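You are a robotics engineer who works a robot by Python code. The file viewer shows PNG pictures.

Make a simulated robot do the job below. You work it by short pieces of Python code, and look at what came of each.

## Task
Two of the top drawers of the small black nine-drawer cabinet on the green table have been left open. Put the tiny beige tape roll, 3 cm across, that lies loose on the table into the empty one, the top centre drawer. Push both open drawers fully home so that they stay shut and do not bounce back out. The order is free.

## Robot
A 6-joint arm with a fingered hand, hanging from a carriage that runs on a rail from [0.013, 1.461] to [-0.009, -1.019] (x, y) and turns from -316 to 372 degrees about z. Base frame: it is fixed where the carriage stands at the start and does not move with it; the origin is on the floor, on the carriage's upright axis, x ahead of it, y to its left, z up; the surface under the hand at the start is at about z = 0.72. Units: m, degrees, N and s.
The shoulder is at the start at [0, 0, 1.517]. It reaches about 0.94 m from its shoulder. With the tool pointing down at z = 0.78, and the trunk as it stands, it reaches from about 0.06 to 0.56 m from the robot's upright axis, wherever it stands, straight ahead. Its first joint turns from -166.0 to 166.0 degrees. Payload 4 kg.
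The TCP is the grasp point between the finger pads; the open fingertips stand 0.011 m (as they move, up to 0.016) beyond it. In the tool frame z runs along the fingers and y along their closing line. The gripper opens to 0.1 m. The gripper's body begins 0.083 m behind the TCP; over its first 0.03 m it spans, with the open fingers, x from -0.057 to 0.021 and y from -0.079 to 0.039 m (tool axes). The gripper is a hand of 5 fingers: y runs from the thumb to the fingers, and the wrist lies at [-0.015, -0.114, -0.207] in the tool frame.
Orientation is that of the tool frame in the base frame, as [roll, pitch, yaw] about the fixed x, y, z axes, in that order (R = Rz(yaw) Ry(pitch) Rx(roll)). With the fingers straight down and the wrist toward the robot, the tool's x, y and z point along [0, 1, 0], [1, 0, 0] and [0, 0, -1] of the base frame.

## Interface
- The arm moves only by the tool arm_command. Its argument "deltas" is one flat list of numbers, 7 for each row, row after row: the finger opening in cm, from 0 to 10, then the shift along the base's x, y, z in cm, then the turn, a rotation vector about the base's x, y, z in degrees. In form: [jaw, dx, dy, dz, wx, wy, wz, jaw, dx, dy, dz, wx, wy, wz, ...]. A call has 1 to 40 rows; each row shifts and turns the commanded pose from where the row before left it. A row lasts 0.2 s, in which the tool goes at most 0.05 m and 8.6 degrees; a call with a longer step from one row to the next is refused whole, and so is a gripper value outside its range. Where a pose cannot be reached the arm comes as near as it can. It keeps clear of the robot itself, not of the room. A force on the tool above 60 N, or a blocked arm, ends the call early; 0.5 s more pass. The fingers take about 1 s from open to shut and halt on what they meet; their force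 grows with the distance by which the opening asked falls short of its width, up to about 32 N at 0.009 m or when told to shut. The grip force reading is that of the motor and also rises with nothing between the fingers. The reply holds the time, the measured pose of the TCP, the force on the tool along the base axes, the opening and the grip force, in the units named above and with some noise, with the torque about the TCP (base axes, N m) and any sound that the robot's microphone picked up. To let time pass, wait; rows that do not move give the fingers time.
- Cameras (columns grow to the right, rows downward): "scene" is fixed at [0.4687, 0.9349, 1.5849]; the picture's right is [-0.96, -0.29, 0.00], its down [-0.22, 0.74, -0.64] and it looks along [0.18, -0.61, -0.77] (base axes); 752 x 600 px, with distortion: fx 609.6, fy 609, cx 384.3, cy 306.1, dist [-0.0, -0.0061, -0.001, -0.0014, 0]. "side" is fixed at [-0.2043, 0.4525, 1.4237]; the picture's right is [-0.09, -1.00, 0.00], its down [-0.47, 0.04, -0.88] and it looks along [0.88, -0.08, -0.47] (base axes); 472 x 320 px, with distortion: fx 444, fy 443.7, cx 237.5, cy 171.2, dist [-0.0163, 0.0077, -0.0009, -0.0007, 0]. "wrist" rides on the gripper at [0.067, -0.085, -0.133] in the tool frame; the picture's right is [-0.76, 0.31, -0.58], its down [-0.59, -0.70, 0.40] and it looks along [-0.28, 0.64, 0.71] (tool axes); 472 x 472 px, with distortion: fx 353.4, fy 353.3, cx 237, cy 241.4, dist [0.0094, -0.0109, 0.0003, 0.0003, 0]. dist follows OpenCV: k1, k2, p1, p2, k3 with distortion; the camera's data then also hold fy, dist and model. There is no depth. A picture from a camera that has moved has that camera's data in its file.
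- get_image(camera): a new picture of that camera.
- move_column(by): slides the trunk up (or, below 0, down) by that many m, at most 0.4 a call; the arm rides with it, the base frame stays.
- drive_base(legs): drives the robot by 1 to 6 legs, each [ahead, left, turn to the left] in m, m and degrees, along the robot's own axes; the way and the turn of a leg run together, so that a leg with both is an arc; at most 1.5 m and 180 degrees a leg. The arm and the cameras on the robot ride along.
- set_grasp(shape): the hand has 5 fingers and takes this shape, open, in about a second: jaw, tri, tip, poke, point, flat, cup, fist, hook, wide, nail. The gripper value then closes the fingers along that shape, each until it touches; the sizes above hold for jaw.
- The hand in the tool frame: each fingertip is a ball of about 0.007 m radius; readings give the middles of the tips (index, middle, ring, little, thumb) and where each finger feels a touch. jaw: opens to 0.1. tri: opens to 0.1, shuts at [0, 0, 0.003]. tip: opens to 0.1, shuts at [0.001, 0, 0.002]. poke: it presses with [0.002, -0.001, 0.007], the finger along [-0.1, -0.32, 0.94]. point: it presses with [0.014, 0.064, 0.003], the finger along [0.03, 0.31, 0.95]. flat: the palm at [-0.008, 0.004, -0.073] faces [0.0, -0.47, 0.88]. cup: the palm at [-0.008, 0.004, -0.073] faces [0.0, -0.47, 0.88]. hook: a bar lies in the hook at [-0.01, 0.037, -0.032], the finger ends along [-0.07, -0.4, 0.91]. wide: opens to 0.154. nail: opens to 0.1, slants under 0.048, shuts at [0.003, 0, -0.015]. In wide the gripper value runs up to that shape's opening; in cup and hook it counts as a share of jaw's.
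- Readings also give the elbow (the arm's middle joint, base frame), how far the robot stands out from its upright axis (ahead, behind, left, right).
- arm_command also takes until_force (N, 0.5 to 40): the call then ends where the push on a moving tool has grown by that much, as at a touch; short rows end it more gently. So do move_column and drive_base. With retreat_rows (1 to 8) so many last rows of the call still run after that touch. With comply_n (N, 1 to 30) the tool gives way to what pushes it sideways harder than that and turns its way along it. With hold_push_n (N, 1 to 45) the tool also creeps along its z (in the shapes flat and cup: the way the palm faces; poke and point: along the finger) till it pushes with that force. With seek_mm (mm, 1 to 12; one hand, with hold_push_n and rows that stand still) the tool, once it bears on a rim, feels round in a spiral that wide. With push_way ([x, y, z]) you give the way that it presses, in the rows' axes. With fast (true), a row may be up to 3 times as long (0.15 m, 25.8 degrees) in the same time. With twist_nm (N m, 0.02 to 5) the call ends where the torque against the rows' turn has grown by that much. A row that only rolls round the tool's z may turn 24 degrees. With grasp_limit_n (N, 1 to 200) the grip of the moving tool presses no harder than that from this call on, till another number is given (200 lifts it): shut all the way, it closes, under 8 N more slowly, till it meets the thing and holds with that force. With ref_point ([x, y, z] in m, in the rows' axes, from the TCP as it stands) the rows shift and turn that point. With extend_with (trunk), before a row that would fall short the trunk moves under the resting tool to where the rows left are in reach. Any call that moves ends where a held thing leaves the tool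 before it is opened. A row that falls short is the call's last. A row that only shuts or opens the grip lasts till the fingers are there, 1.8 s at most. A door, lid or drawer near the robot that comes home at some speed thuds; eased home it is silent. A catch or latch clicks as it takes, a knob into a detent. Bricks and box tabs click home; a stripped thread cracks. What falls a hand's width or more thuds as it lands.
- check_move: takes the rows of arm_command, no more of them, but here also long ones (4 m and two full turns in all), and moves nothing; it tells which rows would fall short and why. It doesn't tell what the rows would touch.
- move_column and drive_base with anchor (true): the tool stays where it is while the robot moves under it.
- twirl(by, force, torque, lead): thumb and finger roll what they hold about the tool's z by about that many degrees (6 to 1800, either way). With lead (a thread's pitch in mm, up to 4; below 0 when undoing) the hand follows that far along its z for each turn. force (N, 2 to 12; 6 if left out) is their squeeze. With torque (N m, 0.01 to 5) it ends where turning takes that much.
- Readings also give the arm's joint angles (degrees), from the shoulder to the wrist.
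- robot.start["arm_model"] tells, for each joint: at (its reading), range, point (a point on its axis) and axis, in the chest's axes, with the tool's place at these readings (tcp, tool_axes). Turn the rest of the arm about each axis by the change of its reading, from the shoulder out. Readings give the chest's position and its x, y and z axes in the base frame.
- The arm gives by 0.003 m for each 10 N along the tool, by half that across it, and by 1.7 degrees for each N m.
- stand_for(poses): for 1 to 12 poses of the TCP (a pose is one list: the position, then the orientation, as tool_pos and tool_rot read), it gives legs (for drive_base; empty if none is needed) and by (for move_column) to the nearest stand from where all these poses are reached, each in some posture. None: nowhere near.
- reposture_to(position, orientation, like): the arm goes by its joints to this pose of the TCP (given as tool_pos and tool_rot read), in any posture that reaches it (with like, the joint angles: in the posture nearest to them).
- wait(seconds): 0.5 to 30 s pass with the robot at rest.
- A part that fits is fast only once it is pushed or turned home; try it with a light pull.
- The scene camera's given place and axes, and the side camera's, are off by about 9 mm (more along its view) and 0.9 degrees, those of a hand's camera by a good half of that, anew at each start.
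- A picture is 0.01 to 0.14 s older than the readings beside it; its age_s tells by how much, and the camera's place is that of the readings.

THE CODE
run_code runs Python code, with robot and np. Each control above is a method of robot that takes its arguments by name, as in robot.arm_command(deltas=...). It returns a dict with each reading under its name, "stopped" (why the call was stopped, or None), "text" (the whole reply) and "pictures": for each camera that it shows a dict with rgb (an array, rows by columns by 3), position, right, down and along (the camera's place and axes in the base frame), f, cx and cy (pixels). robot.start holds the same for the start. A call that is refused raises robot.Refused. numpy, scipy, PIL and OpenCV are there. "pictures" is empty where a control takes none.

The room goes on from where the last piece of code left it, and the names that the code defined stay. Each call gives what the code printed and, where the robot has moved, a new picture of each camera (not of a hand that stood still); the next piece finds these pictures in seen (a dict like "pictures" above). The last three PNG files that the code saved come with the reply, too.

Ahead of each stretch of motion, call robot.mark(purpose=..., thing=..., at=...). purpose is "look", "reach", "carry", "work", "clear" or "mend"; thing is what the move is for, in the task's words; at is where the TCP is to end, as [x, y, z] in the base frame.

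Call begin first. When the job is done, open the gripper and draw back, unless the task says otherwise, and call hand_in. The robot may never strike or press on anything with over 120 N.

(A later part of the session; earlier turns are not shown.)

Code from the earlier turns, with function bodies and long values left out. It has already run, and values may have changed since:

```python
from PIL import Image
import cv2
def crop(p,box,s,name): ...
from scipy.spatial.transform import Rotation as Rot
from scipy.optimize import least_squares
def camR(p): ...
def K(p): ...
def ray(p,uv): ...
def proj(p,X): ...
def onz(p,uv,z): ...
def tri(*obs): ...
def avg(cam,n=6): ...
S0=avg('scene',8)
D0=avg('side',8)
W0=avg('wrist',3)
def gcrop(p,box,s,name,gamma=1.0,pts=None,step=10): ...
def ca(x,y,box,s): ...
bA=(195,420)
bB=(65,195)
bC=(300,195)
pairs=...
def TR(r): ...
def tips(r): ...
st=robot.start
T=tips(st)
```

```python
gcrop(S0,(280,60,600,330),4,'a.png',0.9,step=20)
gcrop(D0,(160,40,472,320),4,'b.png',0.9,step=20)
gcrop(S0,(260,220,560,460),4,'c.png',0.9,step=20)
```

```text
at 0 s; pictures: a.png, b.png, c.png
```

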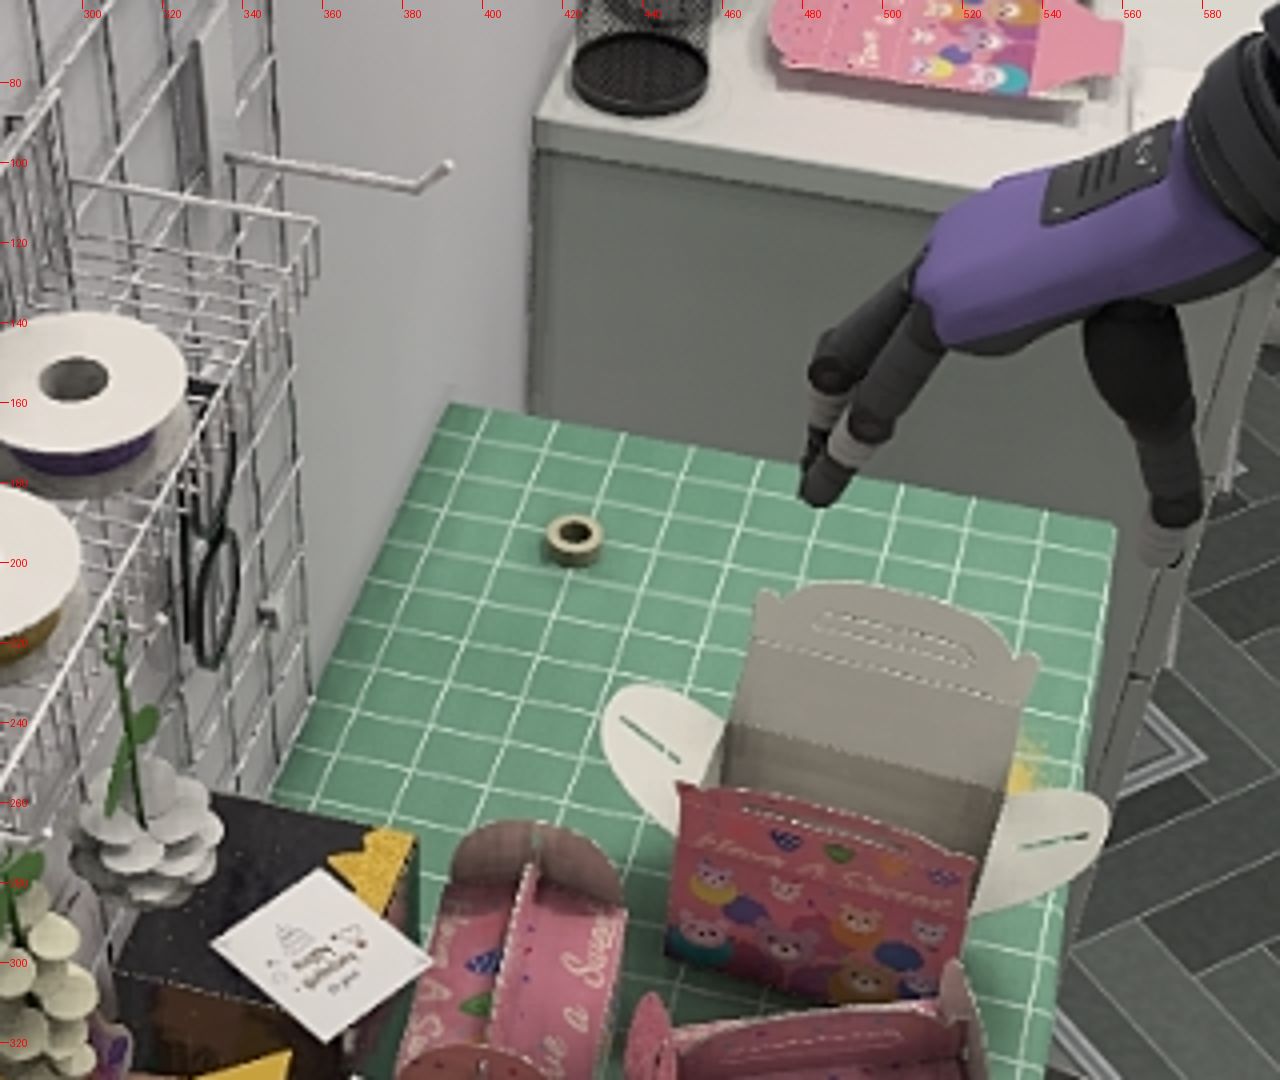

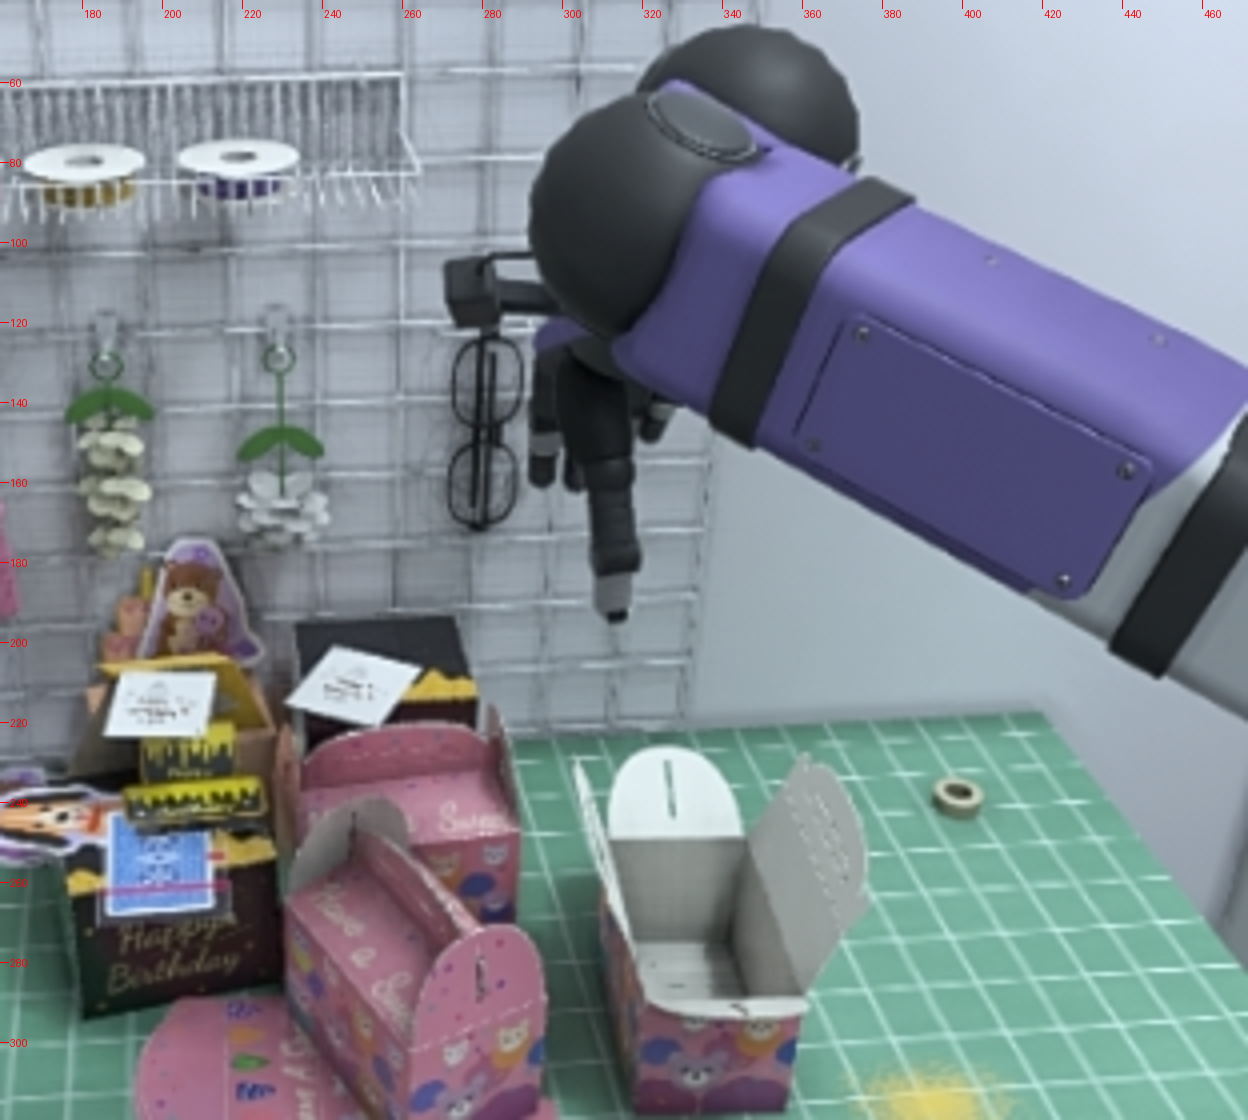

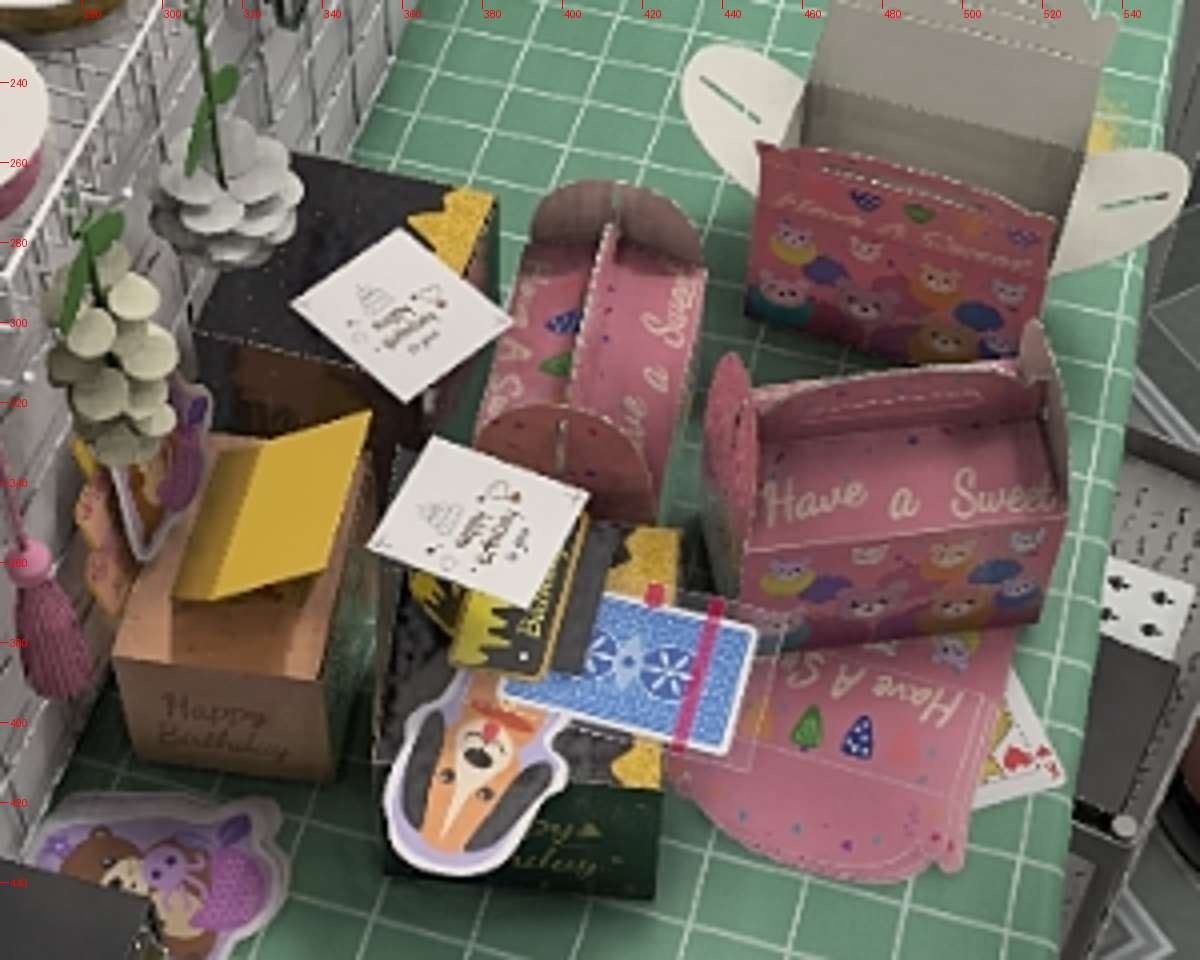

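```python
sc=lambda x,y: ca(x,y,(260,220),4); sd=lambda x,y: ca(x,y,(160,40),4); wr=lambda x,y: ca(x,y,(0,0),2)
OBS={}  # name -> list of (view, uv)
VIEWS={'S':S0,'D':D0,'W0':W0}
POSE={'W0':TR(st)}
for k,(a,b) in pairs.items():
    if 'handle' not in k: OBS[k]=[('S',a),('D',b)]
OBS['c1a']=[('S',sc(290,304)),('D',sd(337,646)),('W0',wr(302,316))]
OBS['c1b']=[('S',sc(401,227)),('D',sd(421,660)),('W0',wr(347,395))]
OBS['c1c']=[('S',sc(514,321)),('D',sd(378,726)),('W0',wr(254,418))]
OBS['c1d']=[('S',sc(406,402)),('D',sd(286,707)),('W0',wr(207,331))]
OBS['c2a']=[('S',sc(436,436)),('D',sd(217,673)),('W0',wr(134,266))]
OBS['c2b']=[('S',sc(591,494)),('D',sd(209,737)),('W0',wr(30,320))]
OBS['c2c']=[('S',sc(529,610)),('D',sd(104,736))]
OBS['c2d']=[('S',sc(366,545)),('D',sd(123,671)),('W0',wr(48,186))]
OBS['slot1']=[('S',sc(700,78)),('D',sd(668,761)),('W0',wr(438,626))]
OBS['slot2']=[('S',sc(758,122)),('D',sd(673,815)),('W0',wr(404,669))]
OBS['hooktip']=[('S',ca(449,165,(280,60),4)),('W0',wr(828,293))]
OBS['spool']=[('S',ca(74,378,(280,60),4)),('D',sd(239,156))]
OBS['basket corner']=[('S',ca(318,222,(280,60),4)),('D',sd(419,173))]
OBS['flap far']=[('S',ca(765,592,(280,60),4)),('D',sd(806,755))]
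OBS['post front']=[('S',ca(856,523,(0,380),3)),('D',ca(160,376,(0,90),4))]
OBS['post back']=[('S',ca(513,425,(0,380),3)),('D',ca(222,270,(0,90),4))]
KNOWN=[('S',T[0],ca(148,553,(460,90),6),1.),('D',T[0],ca(284,547,(260,90),8),1.),('D',T[1],ca(351,558,(260,90),8),1.),('D',T[3],ca(499,462,(260,90),8),1.),
('W0',T[0],ca(523,192,(120,180),4),1.5),('W0',T[1],ca(600,268,(120,180),4),1.5),('W0',T[2],ca(698,320,(120,180),4),1.5)]
ONTABLE=['table corner','yellow card far','yellow card near left','yellow card near right','heart']
def adj(p,x,pose=None):
    q=dict(p); R=camR(p)
    if pose is None: dR=Rot.from_rotvec(x[3:]).as_matrix(); dt=x[:3]
    else:
        Rt=pose[1]; dR=Rot.from_rotvec(Rt@x[3:]).as_matrix(); dt=Rt@x[:3]
    R=R@dR.T; q['position']=np.array(p['position'])+dt; q['right'],q['down'],q['along']=R; return q
def getview(v,x):
    if v[0]=='S': return adj(VIEWS[v],x[0:6])
    if v[0]=='D': return adj(VIEWS[v],x[6:12])
    return adj(VIEWS[v],x[12:18],POSE[v])
def BA(verbose=True):
    names=list(OBS); X0=[tri(*[(VIEWS[v],uv) for v,uv in OBS[n]])[0] for n in names]
    sig=np.array(([.006]*3+[np.radians(.55)]*3)*2+[.003]*3+[np.radians(.33)]*3)
    def f(x):
        V={v:getview(v,x) for v in VIEWS}; r=list(x[:18]/sig); r.append((x[18]-.72)/.004)
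        for i,n in enumerate(names):
            X=x[19+3*i:22+3*i]
            for v,uv in OBS[n]: r+=list((proj(V[v],X)[0]-uv)/(0.5 if v[0]!='W' else 0.8))
            if n in ONTABLE: r.append((X[2]-x[18])/.0007)
        for v,X,uv,s in KNOWN: r+=list((proj(V[v],X)[0]-uv)/s)
        return np.array(r)
    s=least_squares(f,np.r_[np.zeros(18),.72,np.ravel(X0)],loss='soft_l1',f_scale=1.5,x_scale='jac')
    x=s.x; PT={n:x[19+3*i:22+3*i] for i,n in enumerate(names)}
    if verbose:
        for j in range(3): print((x[6*j:6*j+3]*1000).round(1),np.degrees(x[6*j+3:6*j+6]).round(2))
        print('table',x[18].round(4),'rms',np.sqrt(np.mean(s.fun**2)))
        for n in names: print(n,PT[n].round(4),[ (v,(proj(getview(v,x),PT[n])[0]-uv).round(1).tolist()) for v,uv in OBS[n]])
        for v,X,uv,_ in KNOWN: print(v,(proj(getview(v,x),X)[0]-uv).round(1))
    return x[:19],PT
CX,PT=BA()
S=getview('S',CX);D=getview('D',CX)
```

```text
[0.4 3.3 1. ] [ 0.46 -0.18 -0.36]
[-1.2  1.6  1.3] [0.19 0.36 0.17]
[-2.6  3.6  0. ] [-0.12 -0.31 -0.12]
table 0.7219 rms 0.4958741281243318
tape top [ 0.6755 -0.0428  0.734 ] [('S', [0.0, 0.2]), ('D', [0.2, -0.2])]
table corner [ 0.7732 -0.1463  0.7219] [('S', [-0.0, -0.1]), ('D', [-0.1, 0.1])]
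cab back right top [0.7732 0.6099 0.8169] [('S', [0.0, 0.1]), ('D', [0.1, -0.1])]
cab front right top [0.6941 0.6094 0.8182] [('S', [0.0, 0.1]), ('D', [0.2, -0.2])]
yellow card far [0.6893 0.5977 0.722 ] [('S', [-0.1, -0.1]), ('D', [-0.1, 0.3])]
yellow card near left [0.6076 0.7224 0.7218] [('S', [0.1, 0.0]), ('D', [-0.0, -0.2])]
yellow card near right [0.6071 0.5974 0.7218] [('S', [0.1, 0.1]), ('D', [0.1, -0.1])]
heart [0.6301 0.6471 0.722 ] [('S', [-0.1, 0.1]), ('D', [0.1, 0.2])]
c1a [0.7318 0.3556 0.8331] [('S', [0.0, -0.2]), ('D', [-0.6, 0.2]), ('W0', [0.3, 0.2])]
c1b [0.701  0.3049 0.8353] [('S', [0.0, -0.4]), ('D', [0.3, 1.5]), ('W0', [-0.3, -1.4])]
c1c [0.6424 0.3398 0.8336] [('S', [-0.0, -0.0]), ('D', [-0.1, 0.0]), ('W0', [0.1, 0.1])]
c1d [0.6718 0.3908 0.8331] [('S', [-0.2, 0.1]), ('D', [0.0, -0.9]), ('W0', [-0.4, 1.0])]
c2a [0.6457 0.4316 0.8734] [('S', [-0.1, -0.2]), ('D', [0.1, 0.2]), ('W0', [-0.3, -0.0])]
c2b [0.5844 0.4409 0.8732] [('S', [0.0, -0.2]), ('D', [-0.9, -0.0]), ('W0', [0.2, 0.4])]
c2c [0.5922 0.4947 0.8726] [('S', [0.0, 0.2]), ('D', [0.2, -0.2])]
c2d [0.6547 0.4847 0.8727] [('S', [0.2, 0.3]), ('D', [0.2, 0.0]), ('W0', [0.4, -0.4])]
slot1 [0.6041 0.1767 0.8249] [('S', [0.0, 0.1]), ('D', [-0.0, -0.0]), ('W0', [0.2, 0.0])]
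slot2 [0.5759 0.1796 0.8081] [('S', [0.1, 0.1]), ('D', [0.1, -0.0]), ('W0', [0.1, -0.2])]
hooktip [0.6797 0.1906 1.0939] [('S', [0.0, -0.1]), ('W0', [-0.1, -0.0])]
spool [0.7308 0.4085 1.1484] [('S', [0.0, 0.0]), ('D', [0.0, -0.0])]
basket corner [0.6859 0.3172 1.1501] [('S', [0.0, 0.1]), ('D', [0.1, -0.1])]
flap far [0.5548 0.117  0.8598] [('S', [-0.0, -0.1]), ('D', [-0.1, 0.1])]
post front [0.6173 0.7879 0.9732] [('S', [0.0, 0.0]), ('D', [0.0, -0.0])]
post back [0.7405 0.79   0.9724] [('S', [-0.0, -0.1]), ('D', [-0.3, 0.2])]
S [-0.3  0.2]
D [-0.1  0.2]
D [ 0.2 -0.2]
D [ 0.3 -0.2]
W0 [-0.1  0.2]
W0 [-0.5 -0.4]
W0 [0.9 0. ]
at 0 s; pictures: none, as the robot has not moved
```

```python
zt=0.8175
print('cab TL front',onz(D,ca(143,293,bB,10),zt).round(4),'back',onz(D,ca(213,121,bB,10),zt).round(4))
print('front edge scene',onz(S,ca(457,820,bA,7),zt).round(4),onz(S,ca(600,480,bA,7),zt).round(4), 'back',onz(S,ca(60,708,bA,7),zt).round(4))
for k in ['centre handle right','centre handle left']:
    a,b=pairs[k]; print(k,tri((S,a),(D,b)))
for n,uv in dict(rimFL=(843,746),rimFR=(897,492),rimBL=(535,655),rimBR=(625,420),leftFR=(716,722),hL1=(742,772),hL2=(700,900)).items():
    print(n,onz(S,ca(*uv,bA,7),0.814).round(4),onz(S,ca(*uv,bA,7),0.80).round(4))
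print('white cab',onz(S,ca(535,115,(280,60),4),0.9).round(3),onz(S,ca(535,115,(280,60),4),0.85).round(3),onz(S,ca(535,115,(280,60),4),0.8).round(3))
print('table front',onz(S,ca(1116,525,(280,60),4),0.722).round(3))
gcrop(S0,(260,440,340,555),10,'a.png',0.6)
AM=robot.start['arm_model']
idx=[0,1,3,4,5,6]
q0=np.array(AM['at'])[idx]; rng=np.array(AM['range'])[idx]; JP=np.array(AM['point'])[idx]; JA=np.array(AM['axis'])[idx]
def FK(q):
    R=np.eye(3);t=np.zeros(3);pts=[]
    for i in range(6):
        pts.append(R@JP[i]+t)
        Ri=Rot.from_rotvec(JA[i]/np.linalg.norm(JA[i])*np.radians(q[i]-q0[i])).as_matrix()
        t=t+R@(JP[i]-Ri@JP[i]);R=R@Ri
    return R@np.array(AM['tcp'])+t,R@np.array(AM['tool_axes']).T,np.array(pts)
def IK(p,R,chest,qi=None,head=0):
    Rh=Rot.from_euler('z',head,degrees=True).as_matrix()
    p=Rh.T@(np.array(p)-chest);R=Rh.T@R
    def f(q):
        a,b,_=FK(q); return np.r_[(a-p)*100,Rot.from_matrix(b@R.T).as_rotvec()*20]
    s=least_squares(f,np.clip(q0 if qi is None else qi,rng[:,0]+.1,rng[:,1]-.1),bounds=(rng[:,0],rng[:,1]))
    return s.x,np.linalg.norm(s.fun),FK(s.x)[2]@Rh.T+chest
R0=np.array([[0,1,0],[1,0,0],[0,0,-1.]])
def Ry(a,tilt=0): return Rot.from_euler('z',a,degrees=True).as_matrix()@Rot.from_euler('y',-tilt,degrees=True).as_matrix()@R0
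for a in [0,20,35]:
  for cy in [0,-0.1,-0.2,-0.3]:
    for cz in [1.35,1.3,1.2]:
        q,e,pts=IK([0.6755,-0.043,0.731],Ry(a),np.array([0,cy,cz]))
        print(a,cy,cz,q.round(0),round(e,2),pts[2].round(2))
```

```text
cab TL front [0.6931 0.7518 0.8175] back [0.7686 0.7508 0.8175]
front edge scene [0.6928 0.739  0.8175] [0.6926 0.6736 0.8175] back [0.7697 0.7406 0.8175]
centre handle right (array([0.63184454, 0.66653793, 0.80158824]), [0.0009, 0.0009])
centre handle left (array([0.62949219, 0.69261237, 0.80533156]), [0.0003, 0.0003])
rimFL [0.6323 0.7065 0.814 ] [0.6353 0.7023 0.8   ]
rimFR [0.6392 0.6591 0.814 ] [0.6423 0.654  0.8   ]
rimBL [0.6922 0.7066 0.814 ] [0.6962 0.7024 0.8   ]
rimBR [0.6936 0.6601 0.814 ] [0.6976 0.6551 0.8   ]
leftFR [0.6559 0.7089 0.814 ] [0.6593 0.7047 0.8   ]
hL1 [0.6481 0.716  0.814 ] [0.6514 0.7119 0.8   ]
hL2 [0.647 0.739 0.814] [0.6503 0.7354 0.8   ]
white cab [ 0.733 -0.159  0.9  ] [ 0.752 -0.239  0.85 ] [ 0.771 -0.319  0.8  ]
table front [ 0.4   -0.143  0.722]
0 0 1.35 [  7.  42.  25.  -5. -30.  -3.] 0.0 [ 0.28 -0.03  1.1 ]
0 0 1.3 [  7.  35.  47.  -6. -45.  -1.] 0.0 [ 0.24 -0.03  1.02]
0 0 1.2 [  7.  34.  68. -10. -64.   3.] 0.0 [ 0.23 -0.03  0.91]
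0 -0.1 1.35 [ -5.  41.  27.   3. -31.   2.] 0.0 [ 0.27 -0.08  1.1 ]
0 -0.1 1.3 [ -5.  35.  48.   4. -46.   1.] 0.0 [ 0.24 -0.08  1.02]
0 -0.1 1.2 [ -5.  33.  68.   7. -64.  -2.] 0.0 [ 0.23 -0.08  0.91]
0 -0.2 1.35 [-15.  49.  12.  10. -23.   8.] 0.76 [ 0.29 -0.12  1.13]
0 -0.2 1.3 [-16.  40.  39.  13. -42.   4.] 0.0 [ 0.26 -0.13  1.04]
0 -0.2 1.2 [-17.  37.  62.  21. -61.  -5.] 0.0 [ 0.24 -0.13  0.93]
0 -0.3 1.35 [-24.  49.  12.  14. -22.  14.] 3.21 [ 0.28 -0.17  1.14]
0 -0.3 1.3 [-25.  53.  12.  16. -29.  12.] 0.87 [ 0.29 -0.16  1.11]
0 -0.3 1.2 [-27.  45.  46.  28. -55.  -1.] 0.0 [ 0.26 -0.17  0.97]
20 0 1.35 [ 12.  49.  12. -19. -25. -18.] 1.12 [ 0.3  -0.06  1.13]
20 0 1.3 [ 13.  43.  33. -26. -41. -10.] 0.0 [ 0.27 -0.06  1.05]
20 0 1.2 [ 15.  40.  56. -40. -58.   7.] 0.0 [ 0.26 -0.07  0.94]
20 -0.1 1.35 [  1.  49.  12. -14. -24. -12.] 0.42 [ 0.3  -0.11  1.13]
20 -0.1 1.3 [  2.  39.  41. -18. -43.  -5.] 0.0 [ 0.26 -0.11  1.03]
20 -0.1 1.2 [  4.  37.  62. -30. -61.   7.] 0.0 [ 0.25 -0.12  0.93]
20 -0.2 1.35 [-10.  49.  12.  -6. -23.  -6.] 0.96 [ 0.3  -0.15  1.13]
20 -0.2 1.3 [ -9.  41.  37.  -9. -41.  -3.] 0.0 [ 0.27 -0.16  1.04]
20 -0.2 1.2 [ -8.  37.  61. -15. -61.   4.] 0.0 [ 0.25 -0.16  0.93]
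20 -0.3 1.35 [-20.  49.  12.   0. -21.  -0.] 2.84 [ 0.29 -0.2   1.14]
20 -0.3 1.3 [-20.  53.  12.  -0. -28.  -0.] 0.42 [ 0.3  -0.19  1.11]
20 -0.3 1.2 [-19.  43.  52.  -1. -57.   0.] 0.0 [ 0.26 -0.21  0.95]
35 0 1.35 [ 14.  50.  11. -27. -27. -28.] 2.78 [ 0.3  -0.07  1.14]
35 0 1.3 [ 15.  54.  10. -32. -32. -25.] 0.84 [ 0.31 -0.08  1.11]
35 0 1.2 [ 17.  48.  41. -51. -52.  -1.] 0.0 [ 0.29 -0.09  0.98]
35 -0.1 1.35 [  4.  49.  11. -23. -26. -22.] 1.87 [ 0.3  -0.12  1.14]
35 -0.1 1.3 [  6.  49.  20. -29. -36. -17.] 0.0 [ 0.3  -0.13  1.09]
35 -0.1 1.2 [  7.  43.  50. -46. -56.   4.] 0.0 [ 0.28 -0.14  0.96]
35 -0.2 1.35 [ -6.  49.  12. -16. -24. -16.] 2.05 [ 0.3  -0.17  1.14]
35 -0.2 1.3 [ -5.  50.  19. -21. -34. -13.] 0.0 [ 0.31 -0.17  1.09]
35 -0.2 1.2 [ -3.  43.  52. -35. -57.   4.] 0.0 [ 0.28 -0.18  0.95]
35 -0.3 1.35 [-16.  49.  12.  -9. -21. -11.] 3.47 [ 0.29 -0.21  1.14]
35 -0.3 1.3 [-16.  54.  12. -12. -28. -10.] 1.17 [ 0.31 -0.21  1.11]
35 -0.3 1.2 [-14.  46.  45. -21. -54.   1.] 0.0 [ 0.28 -0.23  0.97]
at 0 s; pictures: a.png
```

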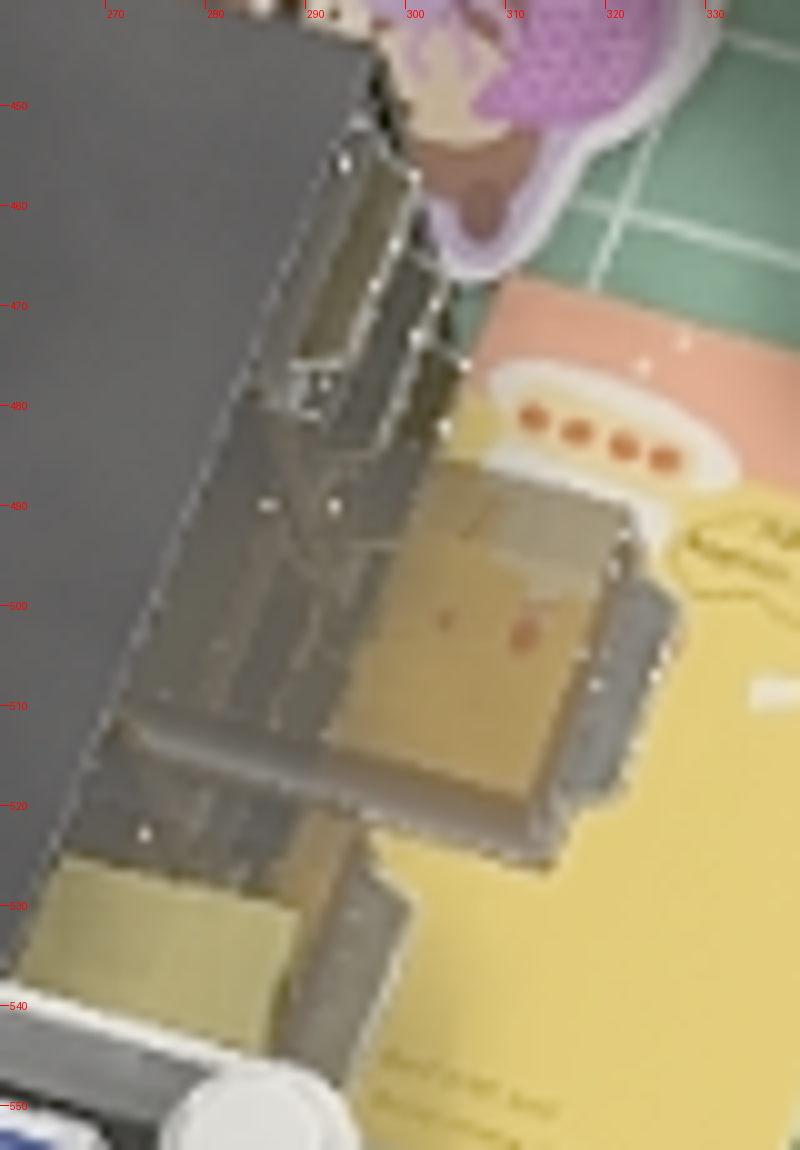

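```python
from scipy.interpolate import PchipInterpolator
from scipy.spatial.transform import Slerp
def rows_path(p0,Ra,way,Rb,j0,j1,step=0.04,n=None,ease=True):
    pts=np.array([p0]+list(way),float)
    d=np.r_[0,np.cumsum(np.linalg.norm(np.diff(pts,axis=0),axis=1))]
    from scipy.interpolate import CubicSpline
    cs=PchipInterpolator(d,pts) if len(pts)>2 else (lambda s: pts[0]+np.outer(s/d[-1],pts[1]-pts[0]))
    ang=np.degrees(Rot.from_matrix(Rb@Ra.T).magnitude())
    if n is None: n=int(np.ceil(max(d[-1]/step,ang/6.5,1)*(1.3 if ease else 1)))
    u=np.linspace(0,1,n+1)
    if ease and n>2:
        v=np.minimum(1,np.minimum(np.arange(n)+.7,np.arange(n)[::-1]+.5)/max(1.,n*0.25)); u=np.r_[0,np.cumsum(v)/v.sum()]
    u=np.clip(u,0,1)
    Pp=cs(u*d[-1]); Rs=Slerp([0,1],Rot.from_matrix([Ra,Rb]))(u)
    rows=[]
    for i in range(n):
        rows.append([j0+(j1-j0)*u[i+1],*((Pp[i+1]-Pp[i])*100),*np.degrees((Rs[i+1]*Rs[i].inv()).as_rotvec())])
    return np.array(rows)
def flat(r): return [float(round(v,4)) for v in np.ravel(r)]
def show(r):
    print({k:r[k] for k in ['stopped','t','tool_pos','tool_rot','contact_force','finger_gap','grasp_force','joint angles','chest position','robot x, y, heading']}); print(r['fingertips'])
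TAPE=PT['tape top'].copy()
robot.mark(purpose='reach',thing='tiny beige tape roll',at=[float(TAPE[0]),float(TAPE[1]),0.80])
r=robot.set_grasp(shape='tip'); print(r['text'])
p,R=TR(r)
rows=rows_path(p,R,[[0.575,0.085,1.053],[TAPE[0],TAPE[1],1.053]],Ry(18),10,5.5)
print(rows.round(1))
print(robot.check_move(deltas=flat(rows))['text'])
```

```text
t: 0.9
tool_pos: [0.47, 0.2736, 1.0528]
tool_rot: [180.0, -0.1, 90.0]
contact_force: [0.7, -0.1, 0.1]
wrist_torque: [0.0, -0.02, -0.01]
finger_gap: 0.0996
grasp_force: 0.1
shape: tip
fingertips: [[0.0012, 0.0547, -0.0006], [-0.009, -0.0099, -0.0301], [-0.0235, -0.0147, -0.0349], [-0.0344, -0.0137, -0.0404], [-0.0003, -0.0585, 0.0035]]
joint angles: [-46.1, 23.1, 0.0, 90.7, 82.2, -64.0, -41.6]
elbow: [0.1251, 0.1295, 1.1891]
trunk travel left (down, up): [-0.469, 0.131]
robot x, y, heading: [-0.0002, -0.0008, -0.2]
stands out: [0.535, 0.1, 0.368, 0.1]
chest position: [-0.0009, -0.0, 1.5169]
chest axes: [[1.0, 0.0, 0.0], [0.0, 1.0, 0.0], [0.0, 0.0, 1.0]]
[[ 9.9  0.3 -0.8  0.  -0.  -0.   0.4]
 [ 9.7  0.8 -1.8  0.  -0.  -0.   0.9]
 [ 9.3  1.4 -2.9  0.  -0.  -0.   1.5]
 [ 8.8  1.8 -3.4  0.  -0.  -0.   1.8]
 [ 8.4  1.9 -3.3  0.  -0.  -0.   1.8]
 [ 7.9  2.  -3.2  0.  -0.  -0.   1.8]
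 [ 7.5  2.  -3.2  0.  -0.  -0.   1.8]
 [ 7.   2.1 -3.1  0.  -0.  -0.   1.8]
 [ 6.6  2.3 -3.   0.  -0.  -0.   1.8]
 [ 6.1  2.4 -3.   0.  -0.  -0.   1.8]
 [ 5.8  1.9 -2.2  0.  -0.  -0.   1.4]
 [ 5.6  1.2 -1.3  0.  -0.  -0.   0.8]
 [ 5.5  0.4 -0.4  0.  -0.  -0.   0.3]]
every row is in reach
fingertips at the last pose, as now bent (base frame): [[0.728, -0.024, 1.054], [0.668, -0.054, 1.084], [0.669, -0.07, 1.089], [0.673, -0.08, 1.095], [0.621, -0.06, 1.051]]
at 1 s; pictures: scene, wrist, side
```

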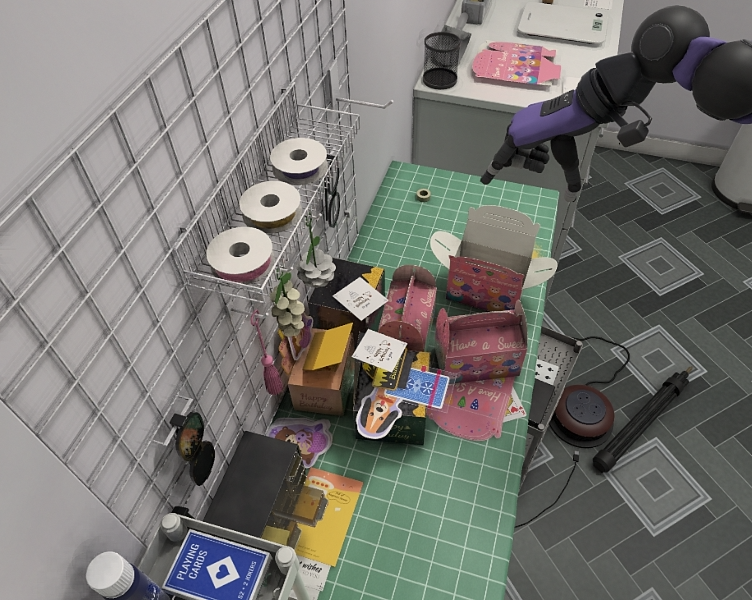

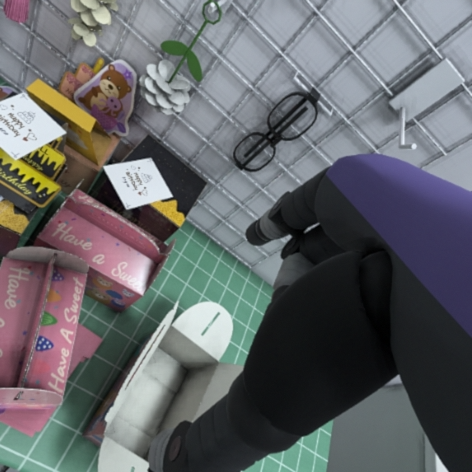

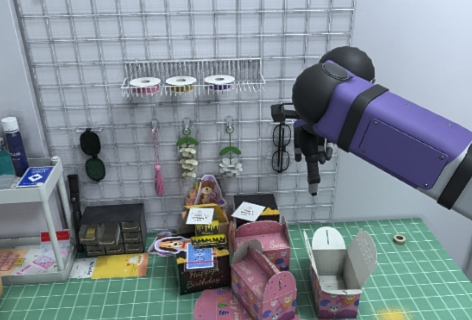

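```python
r=robot.arm_command(deltas=flat(rows),until_force=None) if False else robot.arm_command(deltas=flat(rows))
show(r); rA=r
if r['stopped'] is None and abs(r['tool_pos'][0]-TAPE[0])<0.01 and abs(r['tool_pos'][1]-TAPE[1])<0.01:
    r=robot.move_column(by=-0.26); show(r)
```

```text
{'stopped': None, 't': 4.2, 'tool_pos': [0.6783, -0.043, 1.0558], 'tool_rot': [-179.8, 0.1, 108.2], 'contact_force': [1.7, -0.1, 0.9], 'finger_gap': 0.0531, 'grasp_force': 0.0, 'joint angles': [13.9, 39.8, 0.0, 58.4, -39.2, -59.8, 8.5], 'chest position': [-0.0008, -0.0001, 1.5169], 'robot x, y, heading': [-0.0002, -0.0008, -0.2]}
[[0.0009, 0.0352, 0.0023], [-0.0082, -0.0123, -0.0318], [-0.0228, -0.0167, -0.0411], [-0.0325, -0.0161, -0.0489], [-0.0008, -0.0359, 0.0036]]
{'stopped': None, 't': 7.8, 'tool_pos': [0.6783, -0.0394, 0.797], 'tool_rot': [-179.9, 0.1, 108.2], 'contact_force': [0.4, 0.6, -0.3], 'finger_gap': 0.0531, 'grasp_force': 0.0, 'joint angles': [13.8, 39.7, 0.0, 58.2, -38.8, -59.6, 8.2], 'chest position': [0.0002, 0.0007, 1.2594], 'robot x, y, heading': [-0.0002, -0.0008, -0.2]}
[[0.0009, 0.0352, 0.0023], [-0.0082, -0.0123, -0.0318], [-0.0228, -0.0167, -0.0411], [-0.0325, -0.0161, -0.0489], [-0.0008, -0.0359, 0.0036]]
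at 8 s; pictures: scene, wrist, side
```

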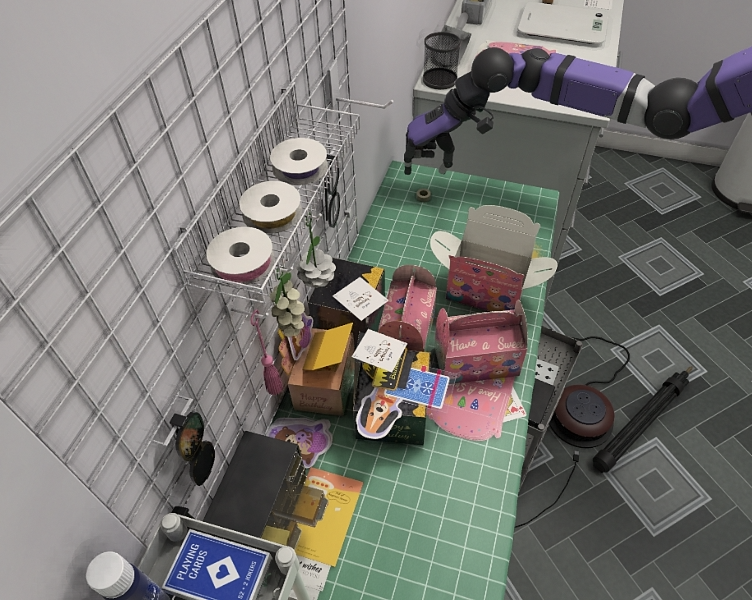

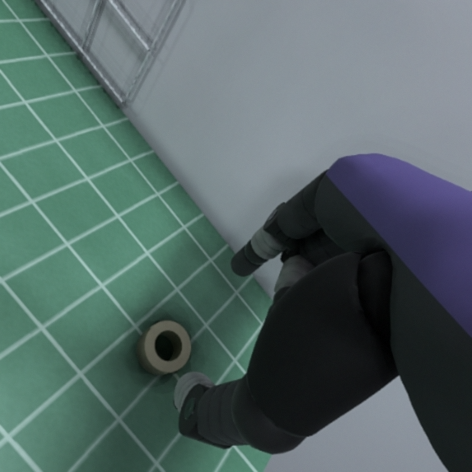

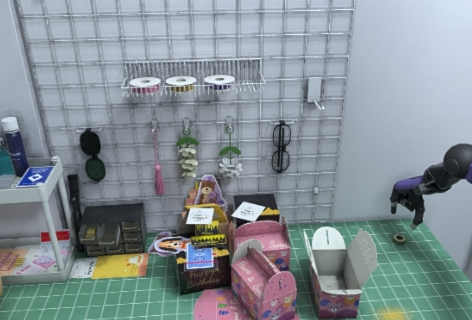

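```python
def wavg(n=4):
    rs=[robot.get_image(camera='wrist') for i in range(n)]
    p=dict(rs[-1]['pictures']['wrist']); p['rgb']=np.mean([q['pictures']['wrist']['rgb'].astype(float) for q in rs],0).round().astype(np.uint8)
    for k in ['position','right','down','along']: p[k]=np.mean([q['pictures']['wrist'][k] for q in rs],0)
    return p,rs[-1]
W1,rr=wavg(); print(rr['text'])
r1=r
VIEWS['W1']=W1; POSE['W1']=TR(r1); S1=avg('scene',5); D1=avg('side',5)
def circ(c,rad,n=24): 
    t=np.linspace(0,2*np.pi,n,endpoint=False); return np.array(c)+np.c_[rad*np.cos(t),rad*np.sin(t),0*t]
T1=tips(r1)
w=getview('W1',CX)
gcrop(W1,(120,230,280,420),6,'a.png',0.6,proj(w,np.r_[circ(TAPE,.015),[TAPE],T1[[0,4]]]))
gcrop(S1,(390,120,480,215),10,'b.png',0.7,proj(S,np.r_[circ(TAPE,.015),T1[[0,4]]]))
gcrop(D1,(375,175,445,255),10,'c.png',0.7,proj(D,np.r_[circ(TAPE,.015),T1[[0,4]]]))
```

```text
taken
at 8 s; pictures: a.png, b.png, c.png
```

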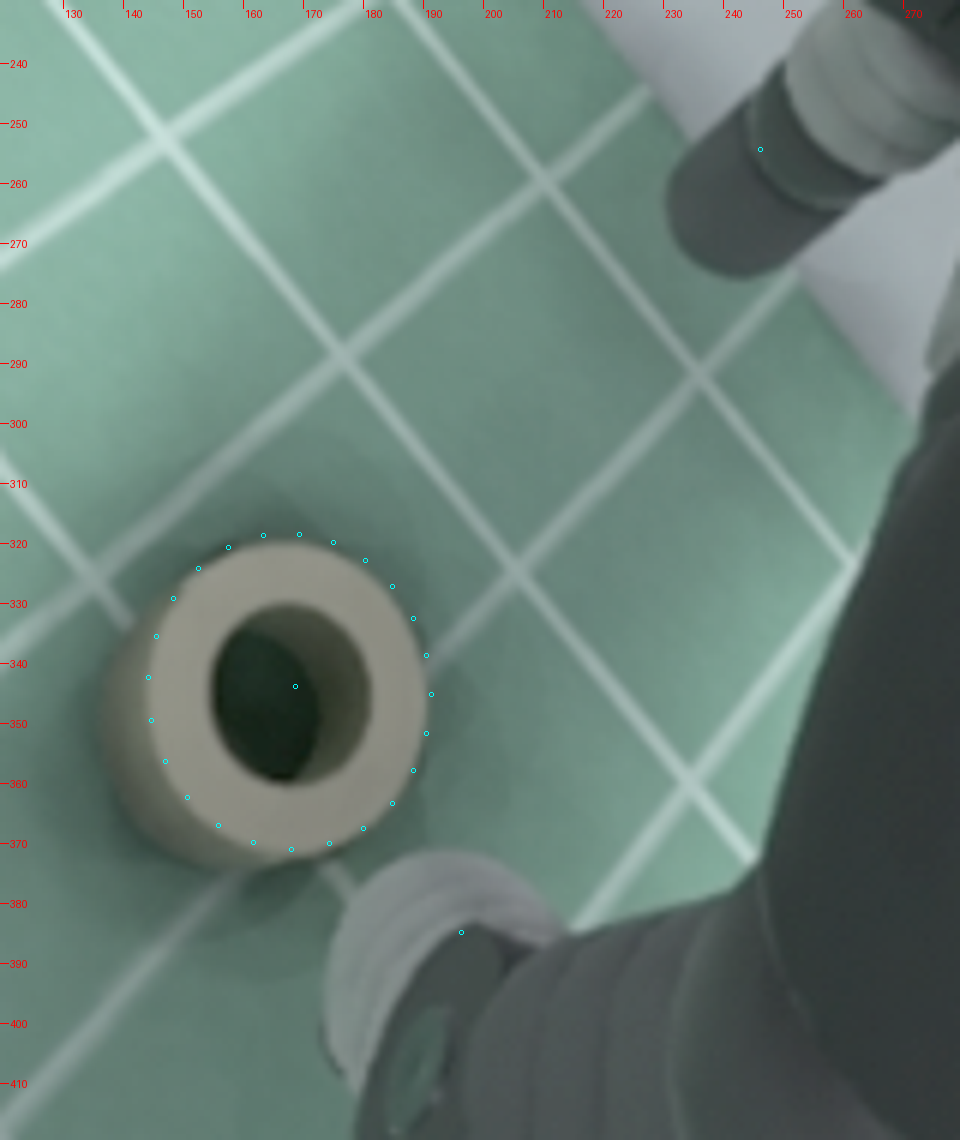

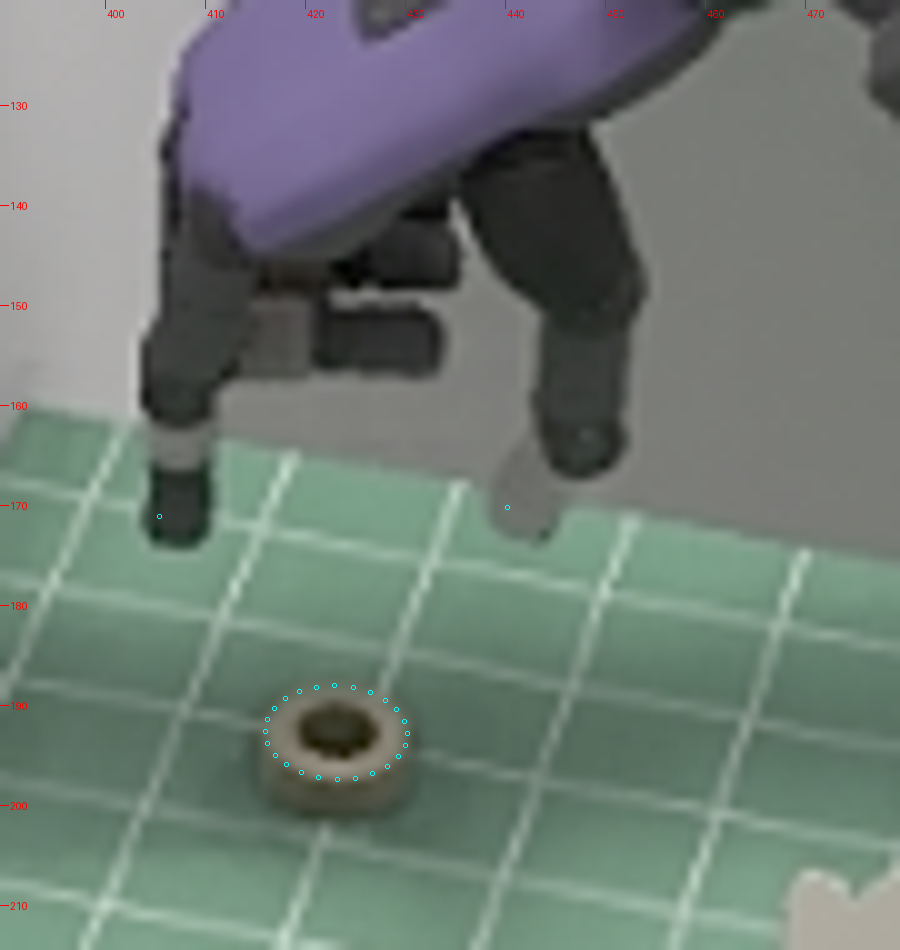

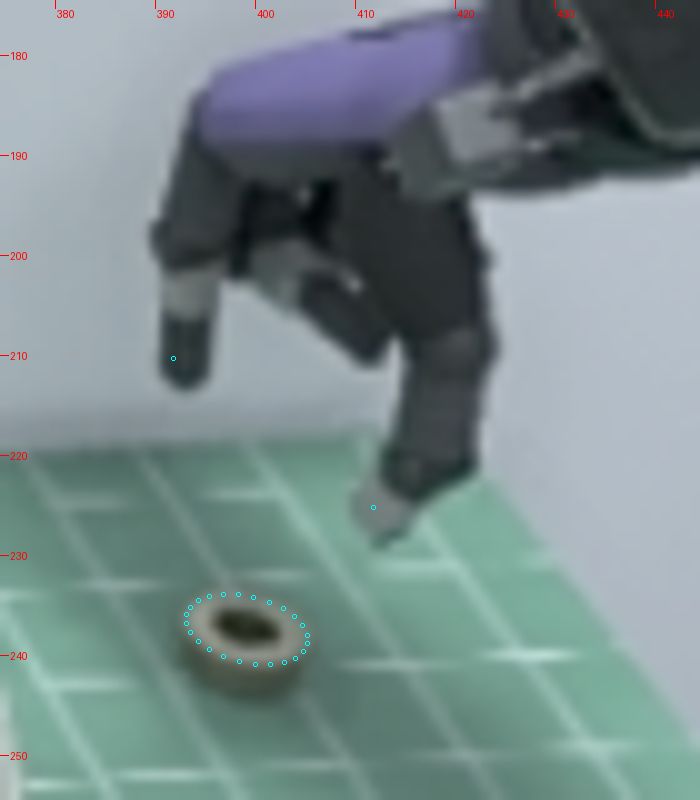

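```python
print(rr.keys())
t0,Rt0=POSE['W0']
camT=Rt0.T@(W0['position']-t0); camRt=camR(W0)@Rt0
print(camT,camRt)
def pose_from_w(p):
    R=camR(p).T@camRt; return np.array(p['position'])-R@camT,R
for i in range(4):
    p=robot.get_image(camera='wrist')['pictures']['wrist']; t,R=pose_from_w(p); print(t.round(4),Rot.from_matrix(R).as_euler('xyz',degrees=True).round(2))
uv=ca(290,697,(120,230),6)
print(onz(w,uv,.734),onz(W1,uv,.734))
print(tri((S,ca(178,517,(390,120),10)),(D,ca(185,362,(375,175),10))),T1[0])
print(tri((S,ca(178,517,(390,120),10)),(D,ca(185,362,(375,175),10)),(w,ca(738,205,(120,230),6))))
print(tri((S,ca(528,505,(390,120),10)),(D,ca(383,510,(375,175),10))),T1[4])
```

```text
dict_keys(['stopped', 'text', 'taken', 'pictures'])
[ 0.0669329  -0.0836     -0.13338338] [[-0.75599566  0.30741583 -0.57789797]
 [-0.58959203 -0.70330682  0.3971659 ]
 [-0.28434449  0.64097974  0.71294683]]
[ 0.6766 -0.0418  0.7948] [-1.7988e+02 -4.0000e-02  1.0824e+02]
[ 0.6766 -0.0418  0.7948] [-1.7988e+02 -4.0000e-02  1.0824e+02]
[ 0.6766 -0.0418  0.7948] [-1.7988e+02 -4.0000e-02  1.0824e+02]
[ 0.6766 -0.0418  0.7948] [-1.7988e+02 -4.0000e-02  1.0824e+02]
[ 0.67438912 -0.04307918  0.734     ] [ 0.66912436 -0.04101797  0.734     ]
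(array([ 0.7080015 , -0.02882007,  0.79516733]), [0.0006, 0.0006]) [ 0.71145534 -0.02755602  0.794637  ]
(array([ 0.70779923, -0.02957845,  0.79409368]), [0.0004, 0.0015, 0.0016])
(array([ 0.64020223, -0.05128917,  0.79537318]), [0.0002, 0.0002]) [ 0.64444188 -0.05138061  0.79346406]
at 8 s; pictures: none, as the robot has not moved
```

```python
robot.mark(purpose='reach',thing='tiny beige tape roll',at=[0.677,-0.043,0.735])
p=np.array([0.677,-0.041,0.796])
rows=rows_path(p,Ry(18),[p+[0,-0.002,-0.054]],Ry(18),5.5,4.6,n=5)
r=robot.arm_command(deltas=flat(rows)); show(r); r2=r
W2,_=wavg(); VIEWS['W2']=W2; POSE['W2']=pose_from_w(W2); print(POSE['W2'][0]); S2=avg('scene',5); D2=avg('side',5)
T2=tips(r2); w=getview('W2',CX)
gcrop(W2,(150,220,310,410),6,'a.png',0.6,proj(w,np.r_[circ(TAPE,.015),[TAPE],T2[[0,4]]]))
gcrop(S2,(390,135,470,215),10,'b.png',0.7,proj(S,np.r_[circ(TAPE,.015),T2[[0,4]]]))
gcrop(D2,(365,190,435,260),10,'c.png',0.7,proj(D,np.r_[circ(TAPE,.015),T2[[0,4]]]))
```

```text
{'stopped': None, 't': 9.2, 'tool_pos': [0.6777, -0.043, 0.7428], 'tool_rot': [-179.9, 0.1, 108.2], 'contact_force': [-1.2, 0.2, 0.0], 'finger_gap': 0.0436, 'grasp_force': 0.0, 'joint angles': [13.1, 39.3, 0.0, 49.4, -30.4, -52.0, -1.2], 'chest position': [0.0001, 0.0007, 1.2593], 'robot x, y, heading': [-0.0002, -0.0008, -0.2]}
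[[0.0001, 0.0297, 0.0038], [-0.0081, -0.0123, -0.0324], [-0.0231, -0.017, -0.0401], [-0.0337, -0.0162, -0.0483], [-0.0002, -0.0295, 0.0029]]
[ 0.67643718 -0.04364303  0.74242162]
at 9 s; pictures: scene, wrist, side, a.png, b.png, c.png
```

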